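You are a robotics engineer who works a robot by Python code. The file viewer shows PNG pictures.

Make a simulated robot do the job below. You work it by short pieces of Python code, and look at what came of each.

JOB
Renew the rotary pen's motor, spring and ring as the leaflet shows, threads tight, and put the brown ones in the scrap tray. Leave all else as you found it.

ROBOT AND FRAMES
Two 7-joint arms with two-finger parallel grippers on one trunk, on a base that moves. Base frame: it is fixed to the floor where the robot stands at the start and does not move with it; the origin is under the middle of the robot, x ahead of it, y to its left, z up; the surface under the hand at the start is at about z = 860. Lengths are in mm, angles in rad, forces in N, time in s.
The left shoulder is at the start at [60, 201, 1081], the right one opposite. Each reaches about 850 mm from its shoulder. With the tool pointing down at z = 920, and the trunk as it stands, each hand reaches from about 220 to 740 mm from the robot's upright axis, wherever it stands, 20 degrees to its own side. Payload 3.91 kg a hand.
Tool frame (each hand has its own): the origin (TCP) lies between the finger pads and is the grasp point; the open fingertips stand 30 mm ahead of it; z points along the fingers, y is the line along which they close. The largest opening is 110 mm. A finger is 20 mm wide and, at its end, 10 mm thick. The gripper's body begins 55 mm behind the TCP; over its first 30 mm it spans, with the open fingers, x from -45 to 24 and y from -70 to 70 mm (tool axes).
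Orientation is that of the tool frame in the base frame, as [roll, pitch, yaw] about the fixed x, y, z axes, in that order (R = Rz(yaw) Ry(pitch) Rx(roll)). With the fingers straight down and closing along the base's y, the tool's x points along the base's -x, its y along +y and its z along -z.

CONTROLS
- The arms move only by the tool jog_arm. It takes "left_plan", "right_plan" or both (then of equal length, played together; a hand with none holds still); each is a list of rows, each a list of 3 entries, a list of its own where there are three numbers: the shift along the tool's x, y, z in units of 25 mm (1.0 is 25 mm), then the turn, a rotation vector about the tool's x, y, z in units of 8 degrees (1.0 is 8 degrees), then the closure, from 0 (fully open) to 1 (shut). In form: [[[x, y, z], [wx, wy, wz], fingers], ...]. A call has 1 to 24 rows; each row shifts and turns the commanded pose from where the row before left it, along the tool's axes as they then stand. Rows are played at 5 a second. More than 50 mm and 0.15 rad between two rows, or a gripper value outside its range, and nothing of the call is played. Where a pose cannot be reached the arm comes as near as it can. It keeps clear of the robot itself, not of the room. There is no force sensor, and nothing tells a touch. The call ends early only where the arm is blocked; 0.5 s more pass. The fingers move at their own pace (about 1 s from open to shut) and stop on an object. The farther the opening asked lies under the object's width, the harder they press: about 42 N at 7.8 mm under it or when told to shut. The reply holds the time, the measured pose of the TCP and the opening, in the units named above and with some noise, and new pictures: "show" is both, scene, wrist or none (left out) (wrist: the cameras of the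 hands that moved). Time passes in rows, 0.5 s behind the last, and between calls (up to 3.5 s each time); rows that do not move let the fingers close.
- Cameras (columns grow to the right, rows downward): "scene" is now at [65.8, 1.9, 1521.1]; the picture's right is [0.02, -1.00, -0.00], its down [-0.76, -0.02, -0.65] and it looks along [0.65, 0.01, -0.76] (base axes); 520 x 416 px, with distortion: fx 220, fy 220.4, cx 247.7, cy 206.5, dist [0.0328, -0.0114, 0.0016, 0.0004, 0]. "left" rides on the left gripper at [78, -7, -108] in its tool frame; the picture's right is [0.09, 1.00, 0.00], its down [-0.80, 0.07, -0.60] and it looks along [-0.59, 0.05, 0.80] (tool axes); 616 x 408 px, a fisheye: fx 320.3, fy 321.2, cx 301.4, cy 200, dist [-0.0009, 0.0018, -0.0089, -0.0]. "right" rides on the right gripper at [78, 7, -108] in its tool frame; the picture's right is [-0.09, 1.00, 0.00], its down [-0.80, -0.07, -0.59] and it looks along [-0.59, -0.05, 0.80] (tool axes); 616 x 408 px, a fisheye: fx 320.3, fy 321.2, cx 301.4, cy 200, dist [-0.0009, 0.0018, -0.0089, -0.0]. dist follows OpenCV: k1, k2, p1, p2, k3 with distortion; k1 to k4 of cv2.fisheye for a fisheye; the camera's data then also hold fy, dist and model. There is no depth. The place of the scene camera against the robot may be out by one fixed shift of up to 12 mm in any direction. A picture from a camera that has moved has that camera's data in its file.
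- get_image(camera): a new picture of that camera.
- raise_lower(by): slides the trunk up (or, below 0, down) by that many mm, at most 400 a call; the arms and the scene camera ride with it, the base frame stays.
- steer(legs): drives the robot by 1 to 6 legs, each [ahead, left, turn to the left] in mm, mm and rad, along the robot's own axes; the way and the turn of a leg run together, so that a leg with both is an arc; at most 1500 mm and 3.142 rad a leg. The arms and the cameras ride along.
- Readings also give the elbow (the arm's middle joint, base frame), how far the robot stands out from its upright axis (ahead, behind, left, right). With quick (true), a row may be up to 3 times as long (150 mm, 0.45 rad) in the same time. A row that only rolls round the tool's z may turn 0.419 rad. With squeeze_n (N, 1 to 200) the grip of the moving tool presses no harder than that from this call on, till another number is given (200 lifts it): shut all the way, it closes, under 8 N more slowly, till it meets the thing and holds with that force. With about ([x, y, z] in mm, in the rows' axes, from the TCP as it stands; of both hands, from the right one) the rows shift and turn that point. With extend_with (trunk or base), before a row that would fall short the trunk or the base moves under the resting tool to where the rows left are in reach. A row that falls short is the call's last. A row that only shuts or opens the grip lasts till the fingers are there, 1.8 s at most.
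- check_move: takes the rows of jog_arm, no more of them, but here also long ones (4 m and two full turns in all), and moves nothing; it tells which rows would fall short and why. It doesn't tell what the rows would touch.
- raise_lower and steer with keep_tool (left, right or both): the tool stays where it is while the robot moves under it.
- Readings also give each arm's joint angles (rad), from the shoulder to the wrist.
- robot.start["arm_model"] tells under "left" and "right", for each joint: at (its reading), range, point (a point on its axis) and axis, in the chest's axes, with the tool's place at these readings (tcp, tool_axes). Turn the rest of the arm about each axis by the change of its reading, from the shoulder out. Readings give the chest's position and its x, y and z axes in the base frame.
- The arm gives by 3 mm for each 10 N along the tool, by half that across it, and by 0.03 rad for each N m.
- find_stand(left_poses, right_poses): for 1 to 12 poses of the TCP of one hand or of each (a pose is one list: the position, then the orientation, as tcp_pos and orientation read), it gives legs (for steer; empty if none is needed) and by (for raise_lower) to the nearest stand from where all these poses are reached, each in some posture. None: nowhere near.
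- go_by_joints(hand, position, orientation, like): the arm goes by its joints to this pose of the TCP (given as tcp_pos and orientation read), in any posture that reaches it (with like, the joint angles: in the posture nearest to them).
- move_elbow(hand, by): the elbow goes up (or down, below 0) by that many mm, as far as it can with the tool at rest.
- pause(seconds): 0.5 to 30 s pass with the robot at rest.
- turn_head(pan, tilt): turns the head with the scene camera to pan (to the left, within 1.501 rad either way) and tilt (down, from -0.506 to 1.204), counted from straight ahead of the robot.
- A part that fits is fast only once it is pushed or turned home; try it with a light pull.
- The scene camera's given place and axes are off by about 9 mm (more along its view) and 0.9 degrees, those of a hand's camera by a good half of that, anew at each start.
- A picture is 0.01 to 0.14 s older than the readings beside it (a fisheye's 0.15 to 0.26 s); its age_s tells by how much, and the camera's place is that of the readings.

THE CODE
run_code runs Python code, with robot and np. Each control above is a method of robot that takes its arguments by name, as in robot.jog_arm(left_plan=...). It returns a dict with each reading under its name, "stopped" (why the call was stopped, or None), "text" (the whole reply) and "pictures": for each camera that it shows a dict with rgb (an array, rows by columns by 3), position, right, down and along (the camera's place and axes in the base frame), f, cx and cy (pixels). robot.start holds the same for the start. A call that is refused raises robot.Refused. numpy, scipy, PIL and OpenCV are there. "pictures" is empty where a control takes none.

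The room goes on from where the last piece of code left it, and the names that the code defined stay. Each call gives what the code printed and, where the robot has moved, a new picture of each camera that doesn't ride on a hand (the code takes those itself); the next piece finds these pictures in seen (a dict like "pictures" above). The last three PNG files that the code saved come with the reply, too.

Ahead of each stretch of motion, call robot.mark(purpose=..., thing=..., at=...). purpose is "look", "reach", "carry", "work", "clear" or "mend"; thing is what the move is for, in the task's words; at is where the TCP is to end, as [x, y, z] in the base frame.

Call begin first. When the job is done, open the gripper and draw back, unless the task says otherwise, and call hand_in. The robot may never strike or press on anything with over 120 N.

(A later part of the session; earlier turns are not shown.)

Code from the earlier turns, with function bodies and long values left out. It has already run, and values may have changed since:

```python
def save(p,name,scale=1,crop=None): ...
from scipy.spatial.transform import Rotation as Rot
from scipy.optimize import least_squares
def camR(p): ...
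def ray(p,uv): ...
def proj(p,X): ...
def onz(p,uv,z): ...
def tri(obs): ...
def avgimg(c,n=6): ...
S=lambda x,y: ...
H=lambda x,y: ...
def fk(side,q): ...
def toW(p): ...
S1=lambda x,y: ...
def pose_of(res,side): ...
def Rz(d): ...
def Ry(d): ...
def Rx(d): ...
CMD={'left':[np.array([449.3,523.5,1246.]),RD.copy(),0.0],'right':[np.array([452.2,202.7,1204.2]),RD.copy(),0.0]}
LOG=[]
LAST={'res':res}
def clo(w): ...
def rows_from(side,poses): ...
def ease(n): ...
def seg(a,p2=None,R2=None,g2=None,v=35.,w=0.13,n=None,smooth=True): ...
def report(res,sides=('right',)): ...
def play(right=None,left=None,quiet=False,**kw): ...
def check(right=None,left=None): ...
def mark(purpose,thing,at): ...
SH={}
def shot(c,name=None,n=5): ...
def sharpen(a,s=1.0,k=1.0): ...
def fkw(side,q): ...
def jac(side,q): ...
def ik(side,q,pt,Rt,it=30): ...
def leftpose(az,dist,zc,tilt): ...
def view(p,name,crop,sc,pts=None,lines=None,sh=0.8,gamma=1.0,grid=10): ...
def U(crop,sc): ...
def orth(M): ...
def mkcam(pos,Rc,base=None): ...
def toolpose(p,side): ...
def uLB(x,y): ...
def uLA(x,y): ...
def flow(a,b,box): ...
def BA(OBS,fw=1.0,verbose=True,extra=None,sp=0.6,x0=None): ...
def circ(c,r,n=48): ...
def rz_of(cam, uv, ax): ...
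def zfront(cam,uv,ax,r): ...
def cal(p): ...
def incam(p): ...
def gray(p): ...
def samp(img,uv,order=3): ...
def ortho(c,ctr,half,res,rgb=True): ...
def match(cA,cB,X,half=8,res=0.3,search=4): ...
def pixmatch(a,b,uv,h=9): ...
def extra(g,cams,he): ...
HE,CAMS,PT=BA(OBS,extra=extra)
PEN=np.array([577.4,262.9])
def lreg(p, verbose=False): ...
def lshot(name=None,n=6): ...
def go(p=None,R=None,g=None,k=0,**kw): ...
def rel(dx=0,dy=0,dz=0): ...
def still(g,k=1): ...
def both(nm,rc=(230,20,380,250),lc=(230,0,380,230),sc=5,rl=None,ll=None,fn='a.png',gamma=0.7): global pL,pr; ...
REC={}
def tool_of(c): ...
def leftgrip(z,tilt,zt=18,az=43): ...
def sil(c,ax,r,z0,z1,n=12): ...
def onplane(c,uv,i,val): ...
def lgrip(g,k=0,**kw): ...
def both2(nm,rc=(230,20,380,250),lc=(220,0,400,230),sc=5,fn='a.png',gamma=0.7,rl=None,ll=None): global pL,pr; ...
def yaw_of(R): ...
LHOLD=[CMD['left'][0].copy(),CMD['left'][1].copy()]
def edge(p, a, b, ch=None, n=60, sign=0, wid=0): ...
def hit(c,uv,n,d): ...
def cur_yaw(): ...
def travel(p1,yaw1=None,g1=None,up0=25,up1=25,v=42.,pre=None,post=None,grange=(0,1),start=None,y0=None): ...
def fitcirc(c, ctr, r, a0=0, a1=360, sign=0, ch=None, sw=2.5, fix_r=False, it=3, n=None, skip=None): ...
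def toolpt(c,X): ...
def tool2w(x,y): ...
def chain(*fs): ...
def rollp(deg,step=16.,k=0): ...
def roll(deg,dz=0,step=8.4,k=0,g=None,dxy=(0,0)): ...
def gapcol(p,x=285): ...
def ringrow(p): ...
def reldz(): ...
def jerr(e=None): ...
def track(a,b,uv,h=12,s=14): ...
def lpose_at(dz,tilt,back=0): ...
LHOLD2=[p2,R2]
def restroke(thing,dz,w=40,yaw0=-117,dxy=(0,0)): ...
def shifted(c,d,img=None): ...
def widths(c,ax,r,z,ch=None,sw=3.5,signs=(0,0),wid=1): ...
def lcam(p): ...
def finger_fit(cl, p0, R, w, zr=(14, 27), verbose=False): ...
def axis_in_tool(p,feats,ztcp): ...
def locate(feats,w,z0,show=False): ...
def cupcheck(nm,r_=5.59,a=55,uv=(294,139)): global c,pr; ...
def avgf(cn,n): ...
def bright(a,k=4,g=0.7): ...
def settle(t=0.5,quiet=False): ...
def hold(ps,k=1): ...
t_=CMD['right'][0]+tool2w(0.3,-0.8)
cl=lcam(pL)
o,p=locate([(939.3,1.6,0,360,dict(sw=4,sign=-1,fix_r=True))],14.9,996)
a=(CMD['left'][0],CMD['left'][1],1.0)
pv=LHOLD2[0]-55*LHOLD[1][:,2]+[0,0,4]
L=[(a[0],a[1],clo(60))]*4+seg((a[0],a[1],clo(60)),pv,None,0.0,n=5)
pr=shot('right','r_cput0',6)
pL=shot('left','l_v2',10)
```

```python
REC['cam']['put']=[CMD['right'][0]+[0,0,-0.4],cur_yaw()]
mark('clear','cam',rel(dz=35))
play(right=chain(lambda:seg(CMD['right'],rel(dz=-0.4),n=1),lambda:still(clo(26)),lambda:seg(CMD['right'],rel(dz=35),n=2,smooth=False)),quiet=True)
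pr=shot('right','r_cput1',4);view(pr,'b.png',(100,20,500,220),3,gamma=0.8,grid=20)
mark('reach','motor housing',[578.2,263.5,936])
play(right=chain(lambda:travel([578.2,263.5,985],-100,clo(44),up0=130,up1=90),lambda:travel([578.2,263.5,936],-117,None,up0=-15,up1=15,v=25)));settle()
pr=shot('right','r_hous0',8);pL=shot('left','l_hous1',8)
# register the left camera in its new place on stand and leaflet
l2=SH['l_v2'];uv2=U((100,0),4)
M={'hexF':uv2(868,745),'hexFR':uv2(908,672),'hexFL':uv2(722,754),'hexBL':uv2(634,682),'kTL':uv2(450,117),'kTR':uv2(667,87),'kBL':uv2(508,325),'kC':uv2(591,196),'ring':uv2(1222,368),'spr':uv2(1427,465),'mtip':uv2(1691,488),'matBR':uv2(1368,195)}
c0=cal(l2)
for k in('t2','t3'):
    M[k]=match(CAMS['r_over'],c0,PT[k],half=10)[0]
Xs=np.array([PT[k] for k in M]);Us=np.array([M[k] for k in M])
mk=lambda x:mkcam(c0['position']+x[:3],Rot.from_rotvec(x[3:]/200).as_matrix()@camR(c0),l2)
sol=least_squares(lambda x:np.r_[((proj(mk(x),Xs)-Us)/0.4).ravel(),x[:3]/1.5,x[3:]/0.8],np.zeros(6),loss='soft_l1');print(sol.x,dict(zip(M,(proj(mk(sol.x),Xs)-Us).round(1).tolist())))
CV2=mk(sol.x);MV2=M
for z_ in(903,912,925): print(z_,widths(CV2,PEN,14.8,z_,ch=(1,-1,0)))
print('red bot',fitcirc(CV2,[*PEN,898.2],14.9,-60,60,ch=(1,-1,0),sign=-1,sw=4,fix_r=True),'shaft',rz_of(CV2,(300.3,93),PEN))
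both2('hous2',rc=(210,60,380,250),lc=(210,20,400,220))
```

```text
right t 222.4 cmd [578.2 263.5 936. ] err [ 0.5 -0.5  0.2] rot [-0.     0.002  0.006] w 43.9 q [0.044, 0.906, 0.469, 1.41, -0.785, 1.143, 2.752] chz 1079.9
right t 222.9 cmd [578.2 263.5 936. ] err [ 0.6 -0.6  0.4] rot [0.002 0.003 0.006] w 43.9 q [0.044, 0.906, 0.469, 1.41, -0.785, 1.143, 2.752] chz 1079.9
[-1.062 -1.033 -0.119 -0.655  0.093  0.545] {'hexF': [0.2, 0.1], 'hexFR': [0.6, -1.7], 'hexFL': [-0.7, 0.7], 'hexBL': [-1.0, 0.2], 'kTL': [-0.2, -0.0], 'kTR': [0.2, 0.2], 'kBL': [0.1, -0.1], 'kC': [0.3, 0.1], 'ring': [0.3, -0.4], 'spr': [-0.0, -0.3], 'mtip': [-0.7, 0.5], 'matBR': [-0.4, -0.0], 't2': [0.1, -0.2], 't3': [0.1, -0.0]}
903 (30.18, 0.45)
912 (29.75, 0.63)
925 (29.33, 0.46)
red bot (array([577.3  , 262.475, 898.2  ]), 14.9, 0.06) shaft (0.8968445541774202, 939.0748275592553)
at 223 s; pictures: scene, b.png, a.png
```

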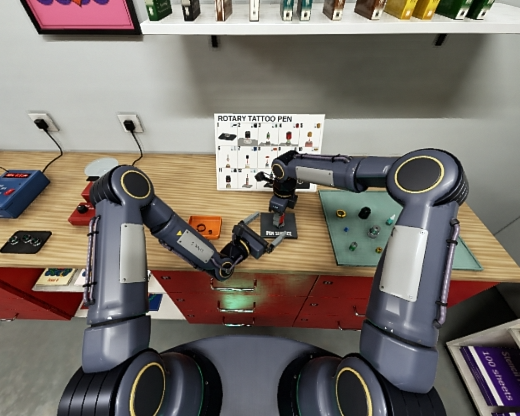

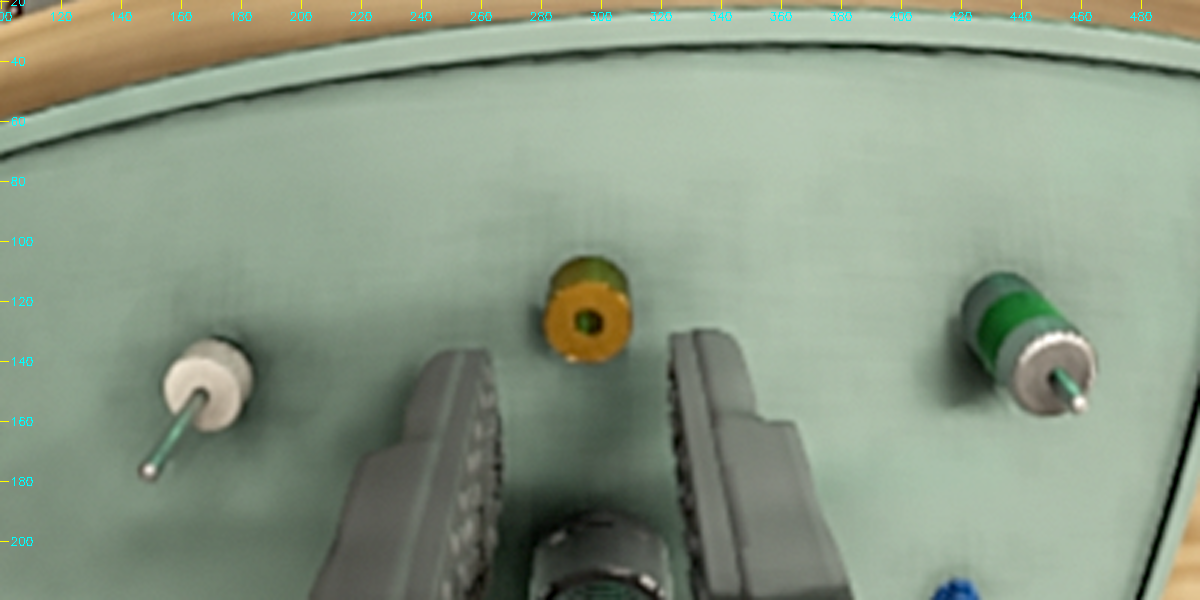

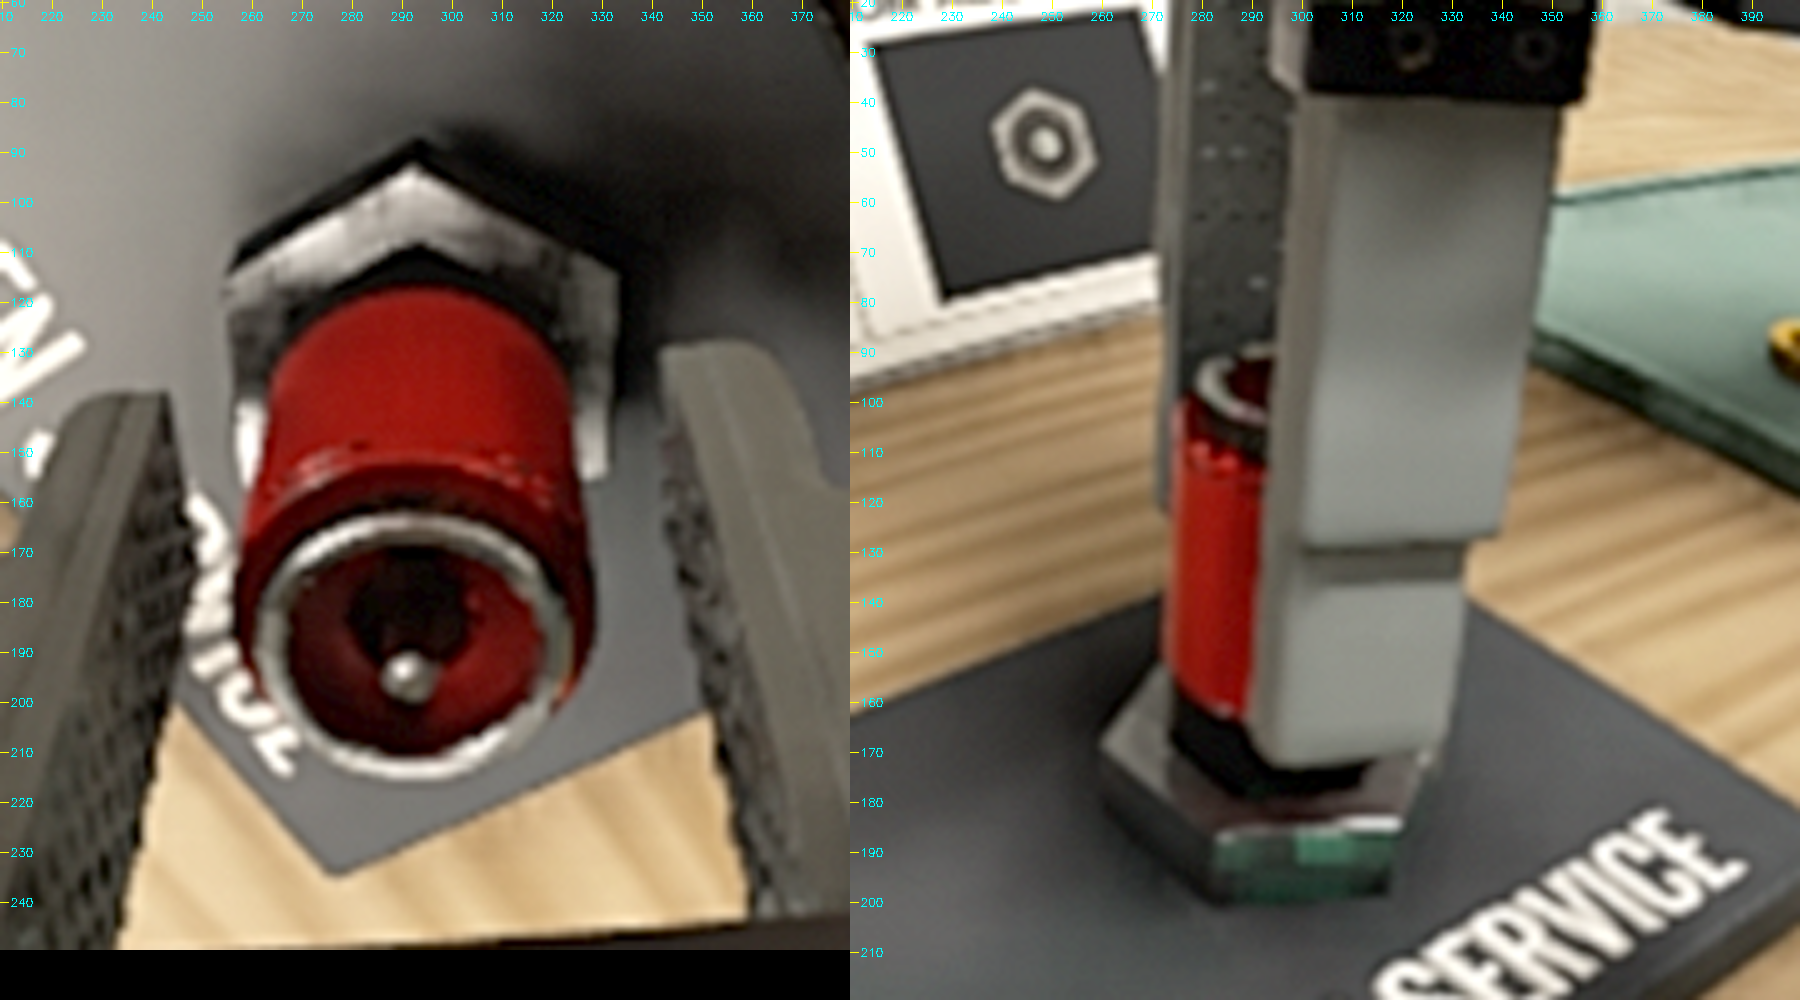

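```python
def make_reg(ref,feats):
    def reg(p,verbose=False):
        obs=[];Xs=[]
        for X,h in feats:
            uv=proj(ref,X);x,y=int(round(uv[0])),int(round(uv[1]))
            if y-h<0: continue
            try: u,c_=track(ref,p,uv,h,5)
            except Exception: continue
            if c_>0.94 and np.abs(u-uv).max()<5: Xs.append(X);obs.append(u)
        Xs=np.array(Xs);obs=np.array(obs)
        mk=lambda x:mkcam(ref['position']+x[:3],Rot.from_rotvec(x[3:]/200).as_matrix()@camR(ref),p)
        sol=least_squares(lambda x:np.r_[((proj(mk(x),Xs)-obs)/0.15).ravel(),x/0.7],np.zeros(6),loss='soft_l1')
        c_=mk(sol.x);c_['reg']=(len(Xs),sol.x.round(2),round(float(np.abs(proj(c_,Xs)-obs).max()),2))
        if verbose: print('reg',c_['reg'])
        return c_
    return reg
FE=[(PT['kC'],14),(PT['kTL'],9),(PT['kBL'],9),(PT['t2'],12),(PT['t3'],12),(PT['t1'],10),(PT['hexFL'],8),(PT['hexBL'],7),(PT['matBR'],8),(onz(CV2,(160,88),880),14),(onz(CV2,(541,201),866),9),(PT['matBL'],9)]
reg2=make_reg(CV2,FE)
def lcam(p): return reg2(p)
print(lcam(pL)['reg'])
ci=incam(pr);f_=fitcirc(ci,[0,0,0.2],12.1,0,360,sign=-1,sw=3);print(f_)
d=f_[0][:2]
t_=CMD['right'][0]+tool2w(*d)
play(right=chain(lambda:seg(CMD['right'],t_,n=1),lambda:still(clo(44)),lambda:still(1.0)),squeeze_n=40)
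pr=shot('right','r_hous3',6);print(fitcirc(incam(pr),[0,0,0.2],12.1,0,360,sign=-1,sw=3,skip=[(60,120),(240,300)]))
REC['hous']={'cmd':CMD['right'][0].copy(),'yaw':cur_yaw()}
mark('work','motor housing (unscrew)',rel())
play(right=rollp(20,step=8));tot=20
both2('hous4',rc=(210,60,380,250),lc=(210,20,400,220));print(lcam(pL)['reg'])
```

```text
(11, array([ 0.01,  1.74, -0.46, -0.07,  0.05,  0.11]), 0.42)
(array([-1.173, -0.781,  0.2  ]), 12.43301505208105, 0.24)
right t 224.3 cmd [577.  262.8 936. ] err [-0.4  1.   2.5] rot [0.003 0.001 0.003] w 29.4 q [0.044, 0.901, 0.469, 1.417, -0.784, 1.141, 2.752] chz 1079.9
(array([ 0.783, -0.238,  0.2  ]), 12.274622779410883, 0.2)
right t 225.4 cmd [577.  262.8 936. ] err [0.6 1.7 1.9] rot [ 0.005 -0.003 -0.012] w 28.8 q [0.07, 0.908, 0.513, 1.421, -0.819, 1.15, 2.442] chz 1079.9
(11, array([ 0.  ,  2.28, -0.54, -0.19,  0.04,  0.09]), 0.45)
at 225 s; pictures: scene, a.png
```

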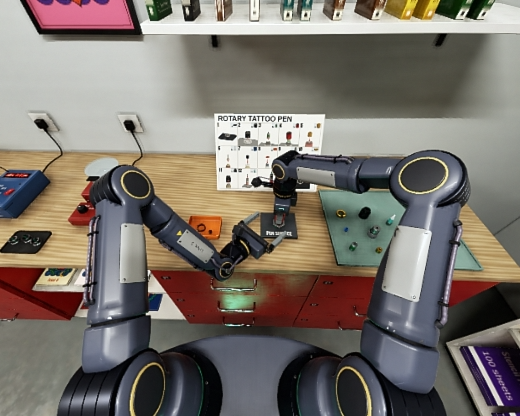

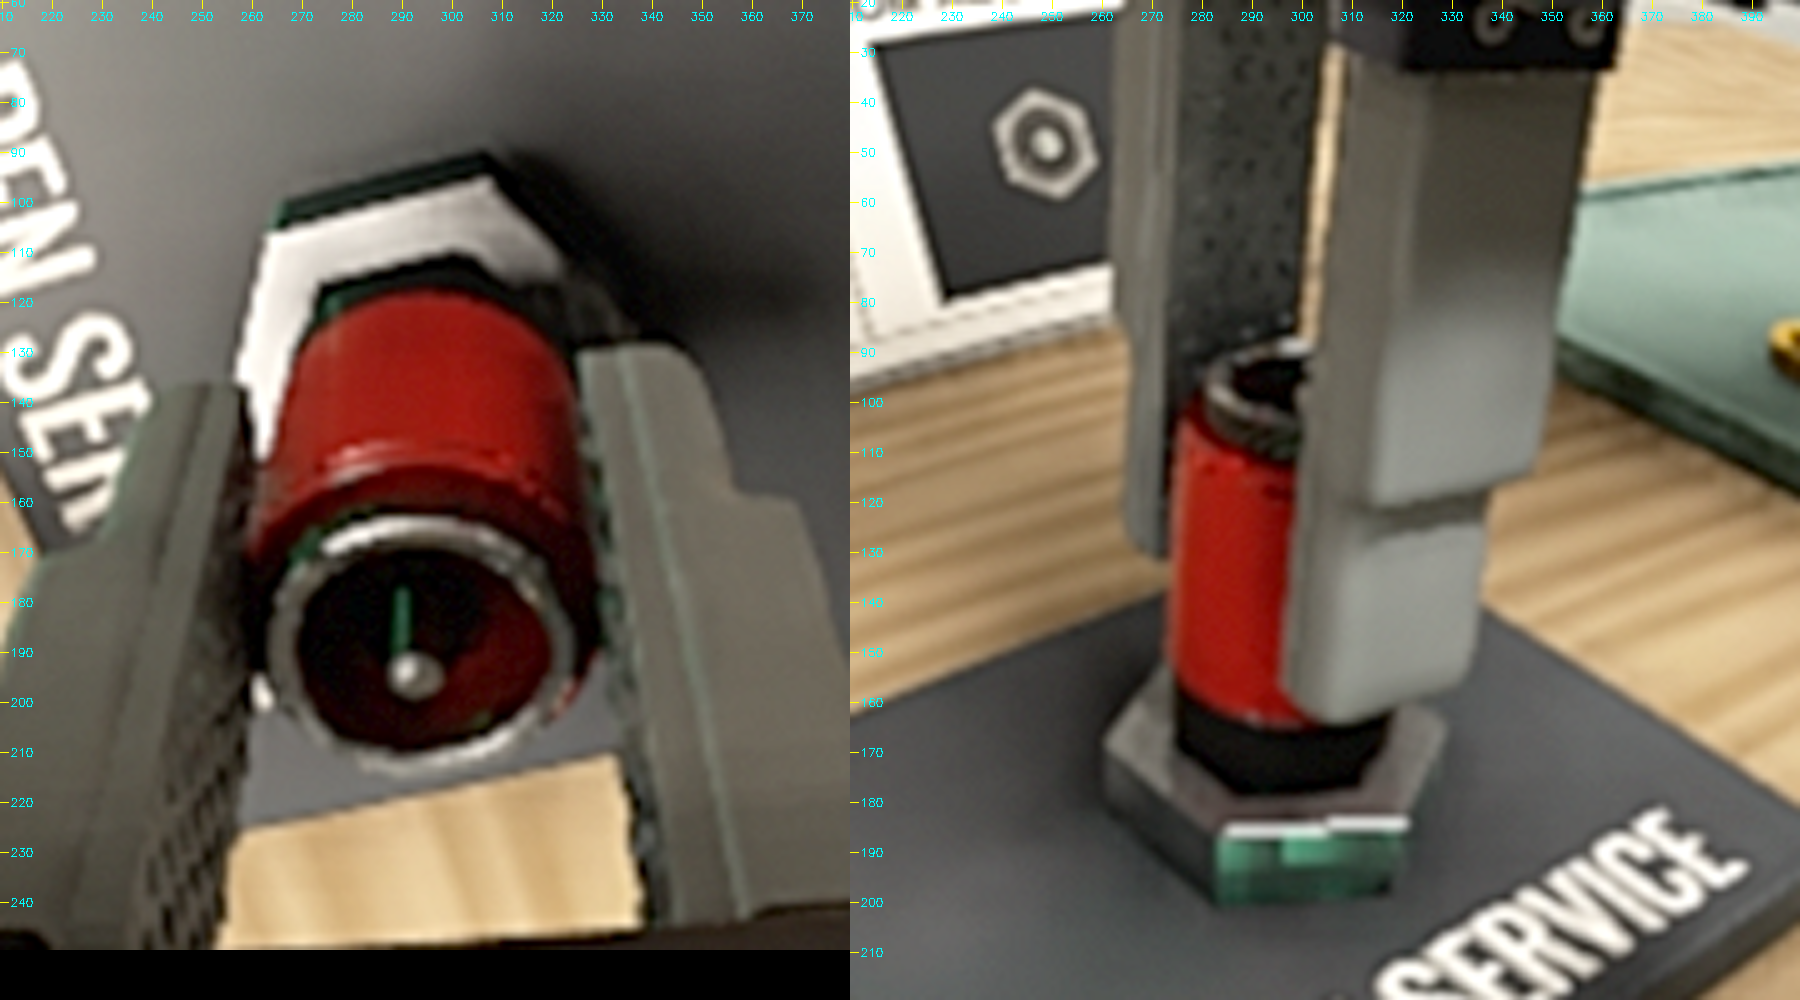

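```python
import inspect
print(CMD, tot, cur_yaw())
```

```text
{'left': [array([526.09 , 310.286, 925.405]), array([[ 0.062, -0.681,  0.729],
       [-0.064, -0.732, -0.678],
       [ 0.996, -0.005, -0.089]]), np.float64(0.0)], 'right': [array([576.972, 262.809, 936.   ]), array([[ 0.122,  0.993,  0.   ],
       [ 0.993, -0.122,  0.   ],
       [ 0.   ,  0.   , -1.   ]]), 1.0]} 20 -97.0
at 225 s; pictures: none, as the robot has not moved
```

```python
both2('h20',rc=(200,0,420,260),lc=(200,0,420,260),sc=4,fn='a.png')
ps=shot('scene','s_h20')
from PIL import Image
Image.fromarray(np.clip(ps['rgb'],0,255).astype(np.uint8)).resize((1560,1248),Image.LANCZOS).save('b.png')
```

```text
at 225 s; pictures: a.png, b.png
```

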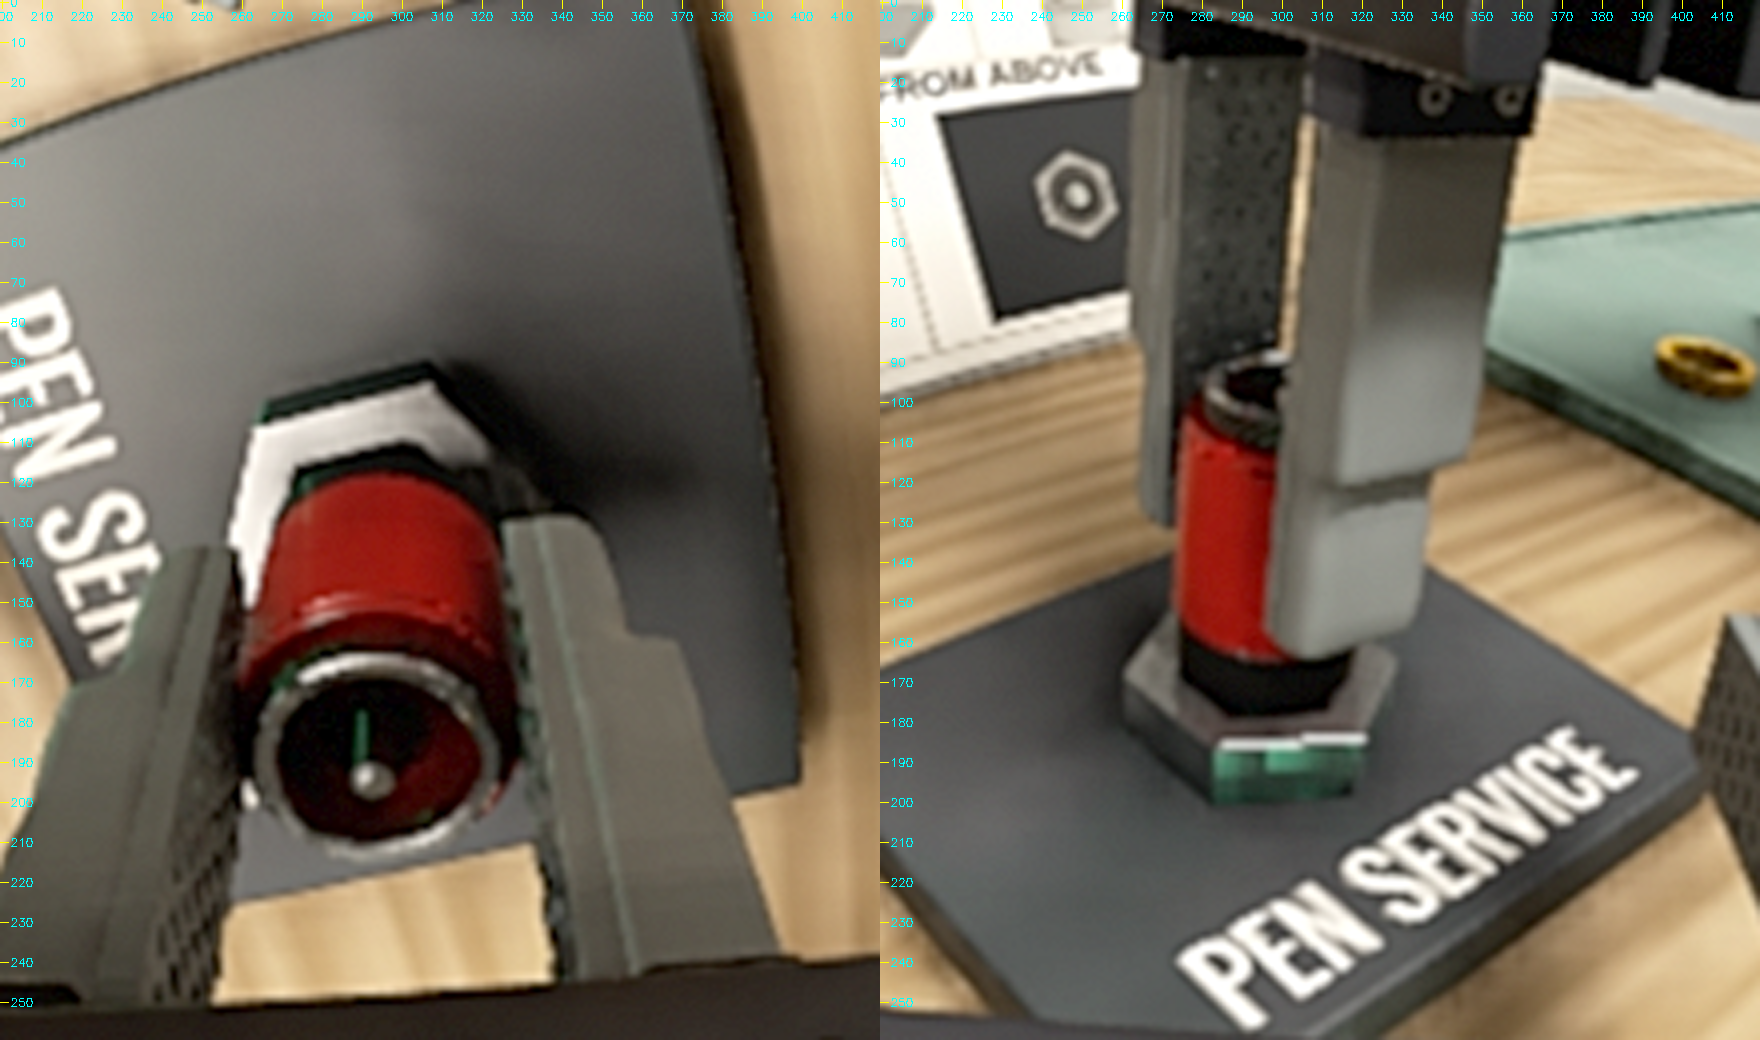

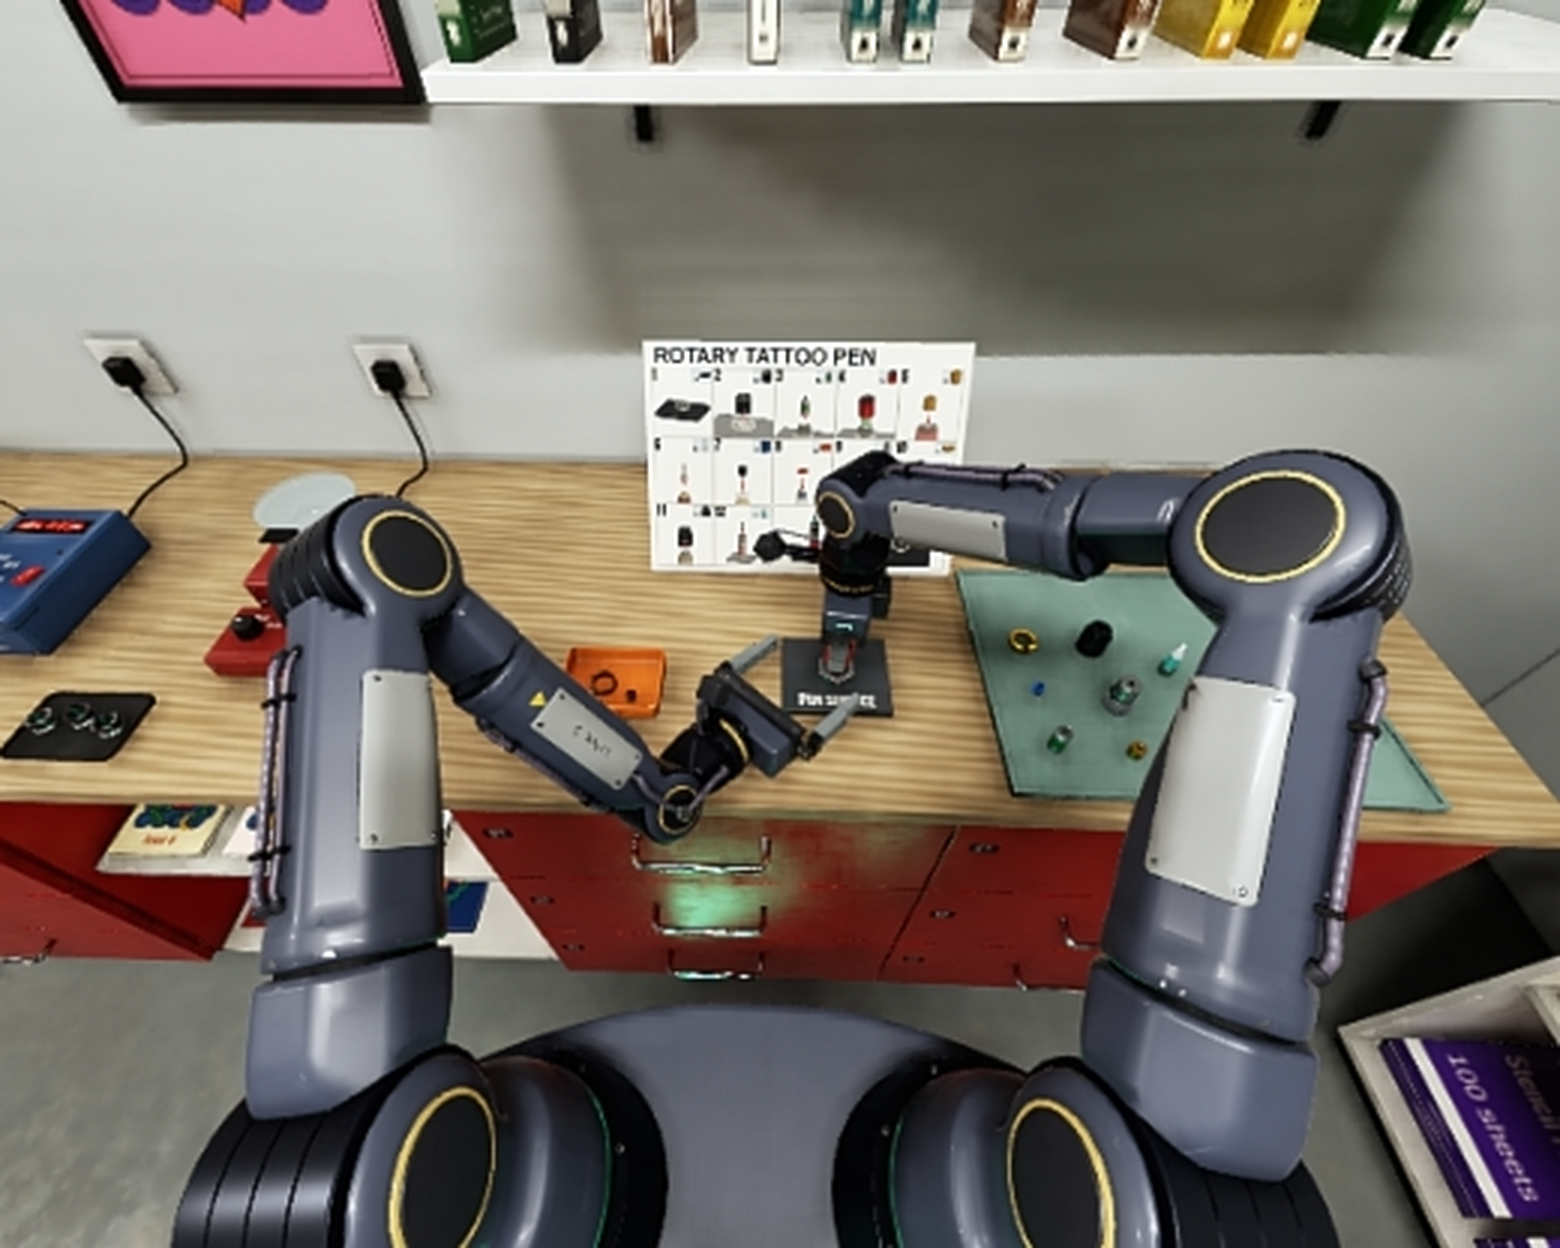

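```python
for i,l in enumerate(LOG):
    if i<len(LOG)-60: continue
    try:
        p,R=pose_of(l['res'],'right');c_=l['cmd']['right'];er=Rot.from_matrix(R@c_[1].T).as_rotvec()
        print(i,l['res']['time'],np.round(c_[0],1),round(yaw_of(c_[1])),'err',np.round(p-c_[0],1),np.round(er,3),l['res']['right_grip_width'],l['res']['right_joint angles'][-1])
    except Exception as e: print(i,e)
```

```text
34 86.2 [ 579.   262.8 1003.5] 43 err [-1.  -0.6 -0.9] [ 0.003  0.006 -0.001] 31.4 0.04
35 87.5 [ 579.   262.8 1036.5] 43 err [-0.7 -0.9 -0.3] [ 0.001  0.005 -0.006] 31.4 0.028
36 90.8 [630. -58. 910.] 43 err [-1.6  1.1  0.2] [ 0.001  0.005 -0.006] 31.4 -0.7
37 91.7 [630.  -58.  900.8] 43 err [-2.4 -1.3  2. ] [ 0.003  0.002 -0.008] 31.4 -0.691
38 93.2 [630.  -58.  940.8] 43 err [-2.9 -1.4  0.8] [ 0.004  0.002 -0.001] 46.2 -0.716
39 97.0 [578.8 263.  986.5] 100 err [-1.8  0.1  0.7] [-0.003  0.002 -0.007] 47.4 -0.885
40 99.2 [579.3 262.6 985.5] 100 err [-1.1  0.2  1.5] [-0.003  0.003 -0.002] 31.8 -0.894
41 100.8 [ 579.3  262.6 1027.5] 100 err [ 0.4 -1.7  0.8] [-0.001  0.005 -0.   ] 31.4 -0.932
42 104.2 [560. 548. 935.] 170 err [ 1.1  0.7 -0.7] [-0.001  0.    -0.005] 31.4 -1.902
43 105.4 [562. 547. 896.] 170 err [ 0.1 -1.8  0.9] [-0.001  0.    -0.006] 31.4 -1.895
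44 106.7 [562. 547. 941.] 170 err [ 0.6 -1.1  0.7] [-0.001  0.    -0.006] 39.6 -1.908
45 111.6 [ 570.9  396.1 1077.2] 13 err [1.  0.6 1.5] [-0.002  0.004 -0.003] 46.4 0.691
46 116.5 [578.8 263.  967.5] -117 err [-1.6 -0.8 -0.1] [ 0.002  0.005 -0.006] 43.6 2.707
47 117.7 [578.3 264.6 967.5] -117 err [-0.7 -0.2  0.3] [ 0.002  0.005 -0.006] 43.6 2.71
48 118.9 [577.9 264.1 967.5] -117 err [ 0.2 -0.5  0.7] [ 0.003  0.003 -0.006] 29.1 2.709
49 123.9 [577.9 264.1 971. ] -147 err [-0.8 -0.7 -1.5] [-0.001  0.006 -0.006] 29.1 -2.787
50 128.8 [577.9 264.1 968.4] -117 err [-1.  -0.2 -0.5] [ 0.002  0.003 -0.003] 29.1 2.71
51 134.0 [577.9 264.1 971.9] -147 err [ 0.   0.  -0.2] [-0.     0.001 -0.007] 29.1 -2.782
52 138.9 [577.7 263.5 969.3] -117 err [ 1.1 -0.9  0.7] [ 0.001  0.006 -0.009] 29.1 2.719
53 141.1 [577.7 263.5 973.1] 0 err [-0.6 -0.3 -1.7] [-0.006 -0.001 -0.002] 29.1 0.817
54 144.5 [577.7 263.5 973.1] -147 err [-0.7 -0.7 -1.9] [ 0.003  0.003 -0.006] 29.1 -2.786
55 149.5 [577.8 263.8 970.2] -117 err [-0.3 -0.6  1.6] [ 0.004  0.005 -0.01 ] 29.1 2.726
56 151.9 [577.8 263.8 974. ] 15 err [-0.7 -0.8 -0.3] [ 0.003  0.003 -0.004] 29.1 0.564
57 154.0 [ 579.   264.3 1028. ] 15 err [ 0.7 -0.7  0.5] [ 0.002  0.006 -0.009] 29.1 0.532
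58 157.5 [545. -62. 925.] 20 err [-2.6 -0.1  0.4] [ 0.001  0.005 -0.007] 29.1 -0.195
59 158.6 [545.  -62.  900.8] 20 err [-3.8  1.1  2.6] [ 0.     0.004 -0.007] 29.1 -0.18
60 160.1 [545.  -62.  945.8] 20 err [-2.4  1.7  1.5] [ 0.     0.004 -0.007] 44.3 -0.202
61 163.5 [ 578.3  263.6 1000. ] -10 err [-0.4  0.3  2.2] [ 0.001 -0.    -0.012] 25.7 0.974
62 165.7 [578.1 262.5 996.5] -10 err [-0.3 -0.2  3.2] [ 0.002  0.003 -0.009] 13.2 0.969
63 167.3 [ 578.1  262.5 1018.5] -10 err [ 0.3 -0.3 -0.1] [ 0.002  0.003 -0.009] 13.2 0.953
64 170.8 [ 475. -170.  925.] 0 err [-4.4  1.5  0.1] [ 0.001  0.005 -0.012] 13.2 -0.154
65 172.7 [ 480.7 -215.7  912.5] 0 err [ 0.3  0.3 -0.6] [ 0.002 -0.001 -0.001] 13.2 -0.279
66 173.4 [ 482.7 -216.1  910.7] 0 err [ 0.4 -0.5  0.7] [ 0.002 -0.001 -0.001] 13.2 -0.281
67 174.7 [ 482.4 -215.8  904.3] 0 err [-0.5 -0.5  1.6] [ 0.001 -0.002 -0.001] 13.2 -0.279
68 176.2 [ 482.4 -215.8  934.3] 0 err [0.7 0.5 0.8] [ 0.002 -0.001 -0.001] 24.0 -0.297
69 180.6 [578.  263.  987.3] 100 err [-0.8  0.3  0.8] [0.005 0.001 0.003] 24.0 -0.878
70 181.9 [578.  263.  987.3] 100 err [0.  1.2 1.7] [0.004 0.004 0.002] 11.2 -0.881
71 184.3 [ 578.   263.  1022.3] 100 err [-0.1 -1.3  0.7] [0.004 0.006 0.004] 11.2 -0.904
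72 187.5 [542. 511. 930.] 170 err [-1.2 -0.3  1.9] [0.004 0.    0.002] 11.2 -1.791
73 188.7 [542.  509.5 895.8] 170 err [-1.2 -0.1  1. ] [ 0.004 -0.001  0.002] 11.2 -1.78
74 190.2 [542.  509.5 935.8] 170 err [-1.7 -1.7  0. ] [0.004 0.    0.002] 18.8 -1.792
75 193.6 [578.  263.  976.6] 100 err [-0.8 -1.   0.2] [ 0.001  0.003 -0.002] 28.1 -0.869
76 195.3 [577.8 264.1 978.6] 100 err [-0.5 -0.7  1.5] [ 0.003  0.001 -0.002] 15.0 -0.869
77 196.4 [577.8 264.1 992.6] 100 err [0.  0.1 1.6] [ 0.004  0.001 -0.   ] 15.0 -0.88
78 200.6 [ 482.9 -135.5  912.5] 45 err [ 0.4  0.5 -0.3] [0.003 0.    0.005] 15.0 -0.803
79 201.3 [ 482.5 -134.4  911.3] 45 err [-0.   0.3 -0.4] [ 0.002 -0.001  0.005] 15.0 -0.798
80 202.4 [ 482.7 -134.8  904.7] 45 err [-1.9  0.1  2. ] [ 0.002 -0.001  0.005] 15.0 -0.796
81 204.0 [ 482.7 -134.8  949.7] 45 err [-0.2  0.6 -1.3] [ 0.002 -0.002  0.001] 25.9 -0.82
82 207.8 [578.  263.3 969. ] 0 err [-0.3 -0.4 -1.1] [-0.001  0.002  0.003] 25.9 0.812
83 208.3 [578.  263.3 969. ] 0 err [-0.4 -0.5 -0.8] [-0.001 -0.     0.005] 25.9 0.81
84 210.4 [577.7 262.5 969. ] 0 err [-0.7  0.1 -0.5] [0.002 0.004 0.005] 14.9 0.806
85 211.2 [577.7 262.5 974. ] 0 err [-0.4 -0.8 -0.3] [0.002 0.004 0.005] 14.9 0.801
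86 212.5 [578.2 262.9 996. ] 0 err [-1.6 -1.5  0.1] [0.002 0.004 0.005] 14.9 0.785
87 213.0 [578.2 262.9 996. ] 0 err [-1.6 -1.5 -0.2] [0.002 0.004 0.005] 14.9 0.785
88 216.9 [478.  -58.  902.8] 0 err [-1.2 -1.7  1.4] [-0.001  0.004  0.005] 14.9 0.162
89 218.7 [478.  -58.  937.4] 0 err [-0.2 -3.1  0.8] [0.004 0.005 0.006] 25.8 0.131
90 222.4 [578.2 263.5 936. ] -117 err [ 0.5 -0.5  0.2] [-0.     0.002  0.006] 43.9 2.752
91 222.9 [578.2 263.5 936. ] -117 err [ 0.6 -0.6  0.4] [0.002 0.003 0.006] 43.9 2.752
92 224.3 [577.  262.8 936. ] -117 err [-0.4  1.   2.5] [0.003 0.001 0.003] 29.4 2.752
93 225.4 [577.  262.8 936. ] -97 err [0.6 1.7 1.9] [ 0.005 -0.003 -0.012] 28.8 2.442
at 225 s; pictures: none, as the robot has not moved
```

```python
ks=list(SH.keys());print(ks[-12:])
ls=[k for k in ks if k.startswith('l_')][-3:]
print(ls,[SH[k]['log'] for k in ls])
ims=[view(SH[k],None,(250,120,340,210),7,gamma=0.5) for k in ls]
save(np.hstack(ims),'a.png')
rs=[k for k in ks if k.startswith('r_')][-3:]
ims=[view(SH[k],None,(245,80,345,225),6,gamma=0.6) for k in rs]
save(np.hstack(ims),'b.png')
```

```text
['l_v2', 'r_cput1', 'r_hous0', 'l_hous1', 'r_hous2', 'l_hous2', 'r_hous3', 'r_hous4', 'l_hous4', 'r_h20', 'l_h20', 's_h20']
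['l_hous2', 'l_hous4', 'l_h20'] [91, 93, 93]
at 225 s; pictures: a.png, b.png
```

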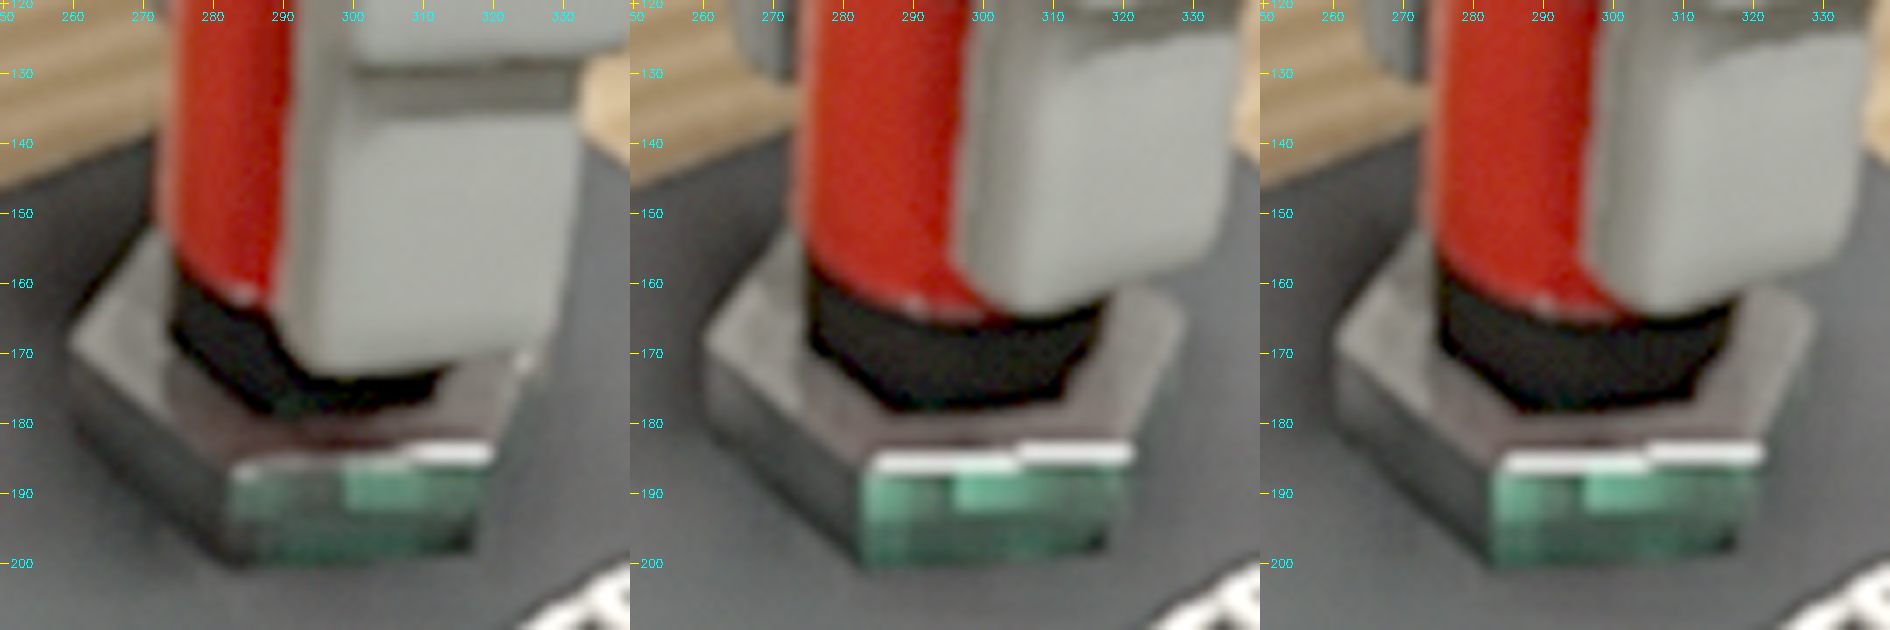

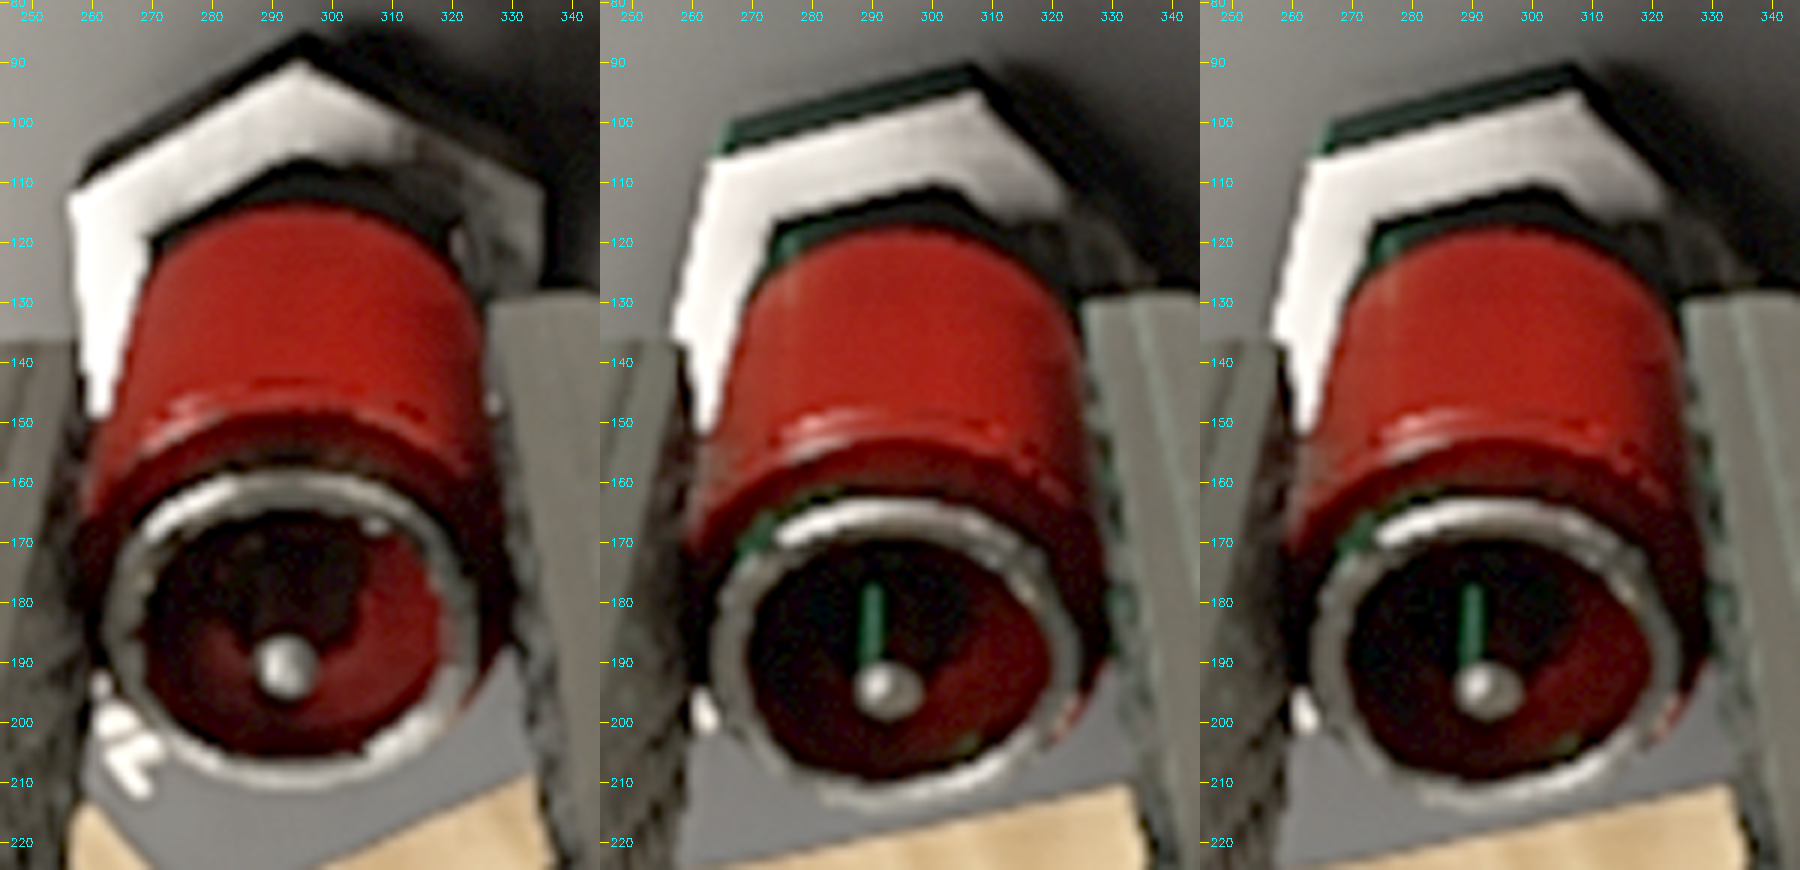

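```python
mark('work','housing (unscrew)',rel())
play(right=rollp(60,step=16));tot+=60
both2('h80',rc=(200,60,400,260),lc=(220,40,420,240),sc=4,fn='a.png')
```

```text
right t 226.9 cmd [577.  262.8 936. ] err [-2.2  0.6  2.8] rot [ 0.002 -0.004  0.007] w 28.8 q [0.175, 0.965, 0.707, 1.426, -0.969, 1.239, 1.456] chz 1080.1
at 227 s; pictures: scene, a.png
```

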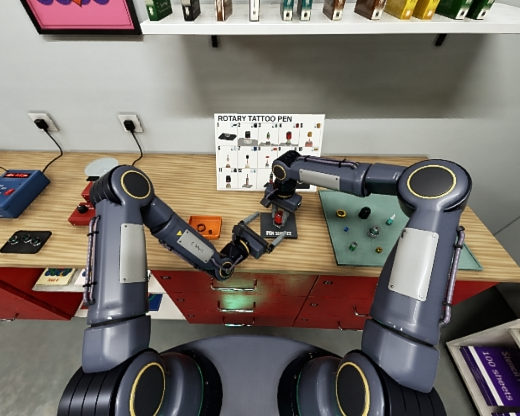

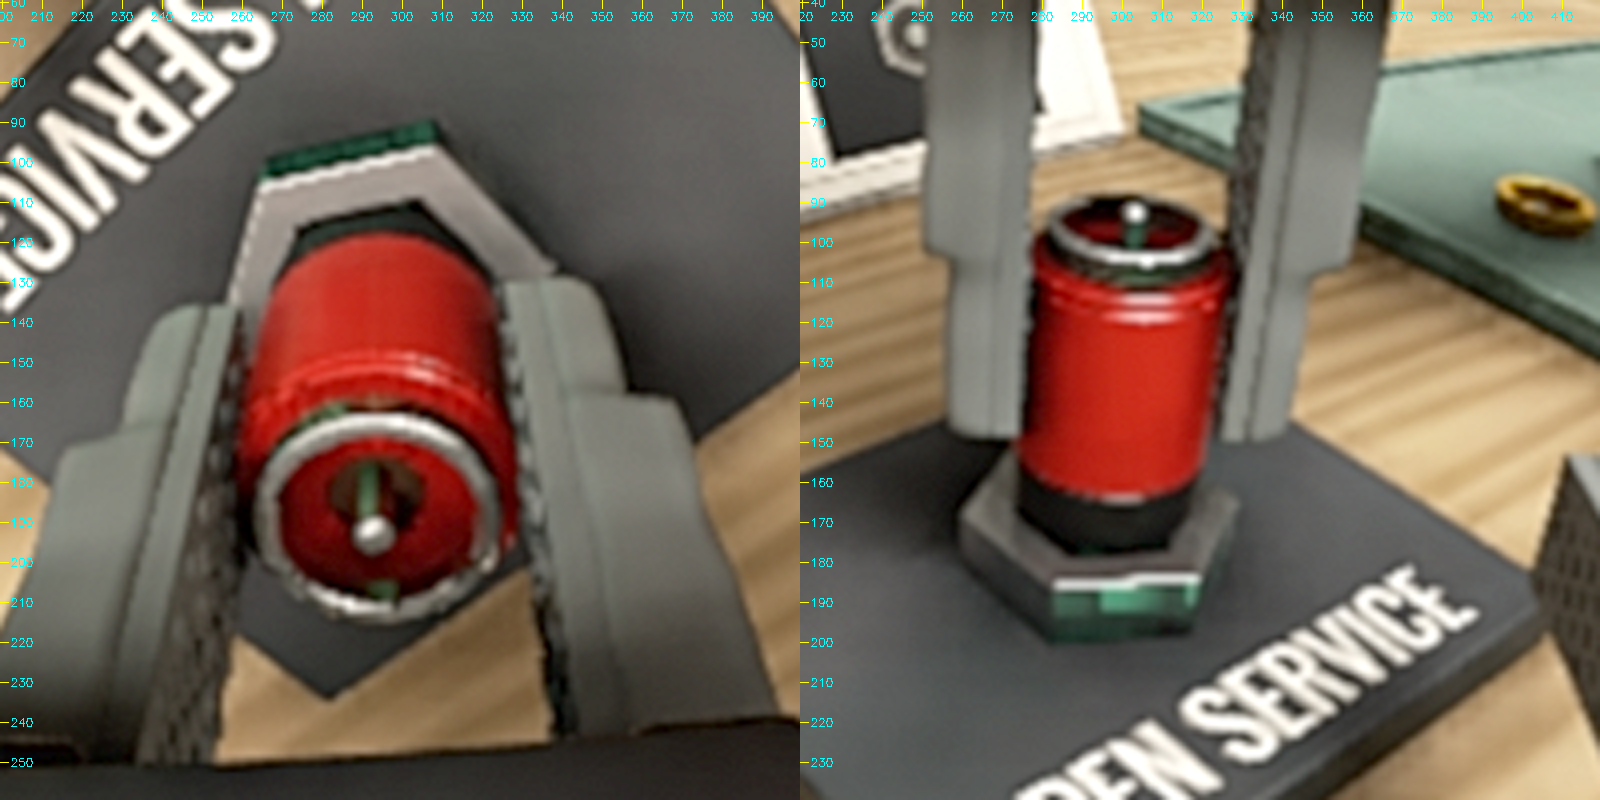

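```python
mark('work','housing (unscrew)',rel(dz=1.5))
d_=213-cur_yaw()
play(right=chain(lambda:roll(8,1.5),lambda:rollp(d_-8,step=20)));tot+=d_
for k in range(2):
    restroke('housing',-0.6,w=42)
    mark('work','housing (unscrew)',rel(dz=1.5))
    play(right=chain(lambda:roll(8,1.5),lambda:rollp(322,step=20)));tot+=330
print(tot)
both2('h990',rc=(200,60,400,260),lc=(220,40,420,240),sc=4,fn='a.png')
```

```text
right t 230.2 cmd [577.  262.8 937.5] err [0.2 0.9 1.4] rot [ 0.006 -0.01   0.004] w 28.8 q [0.37, 1.192, 1.161, 1.426, -1.335, 1.52, -2.779] chz 1079.5
right t 239.5 cmd [577.  262.8 938.4] err [-0.9  0.1  1.3] rot [ 0.001 -0.002  0.006] w 28.8 q [0.372, 1.204, 1.168, 1.422, -1.342, 1.534, -2.78] chz 1081.8
right t 248.8 cmd [577.  262.8 939.3] err [-0.6  0.1  0.7] rot [-0.001 -0.001  0.006] w 28.8 q [0.367, 1.197, 1.166, 1.421, -1.337, 1.536, -2.779] chz 1080.1
990.0
at 249 s; pictures: scene, a.png
```

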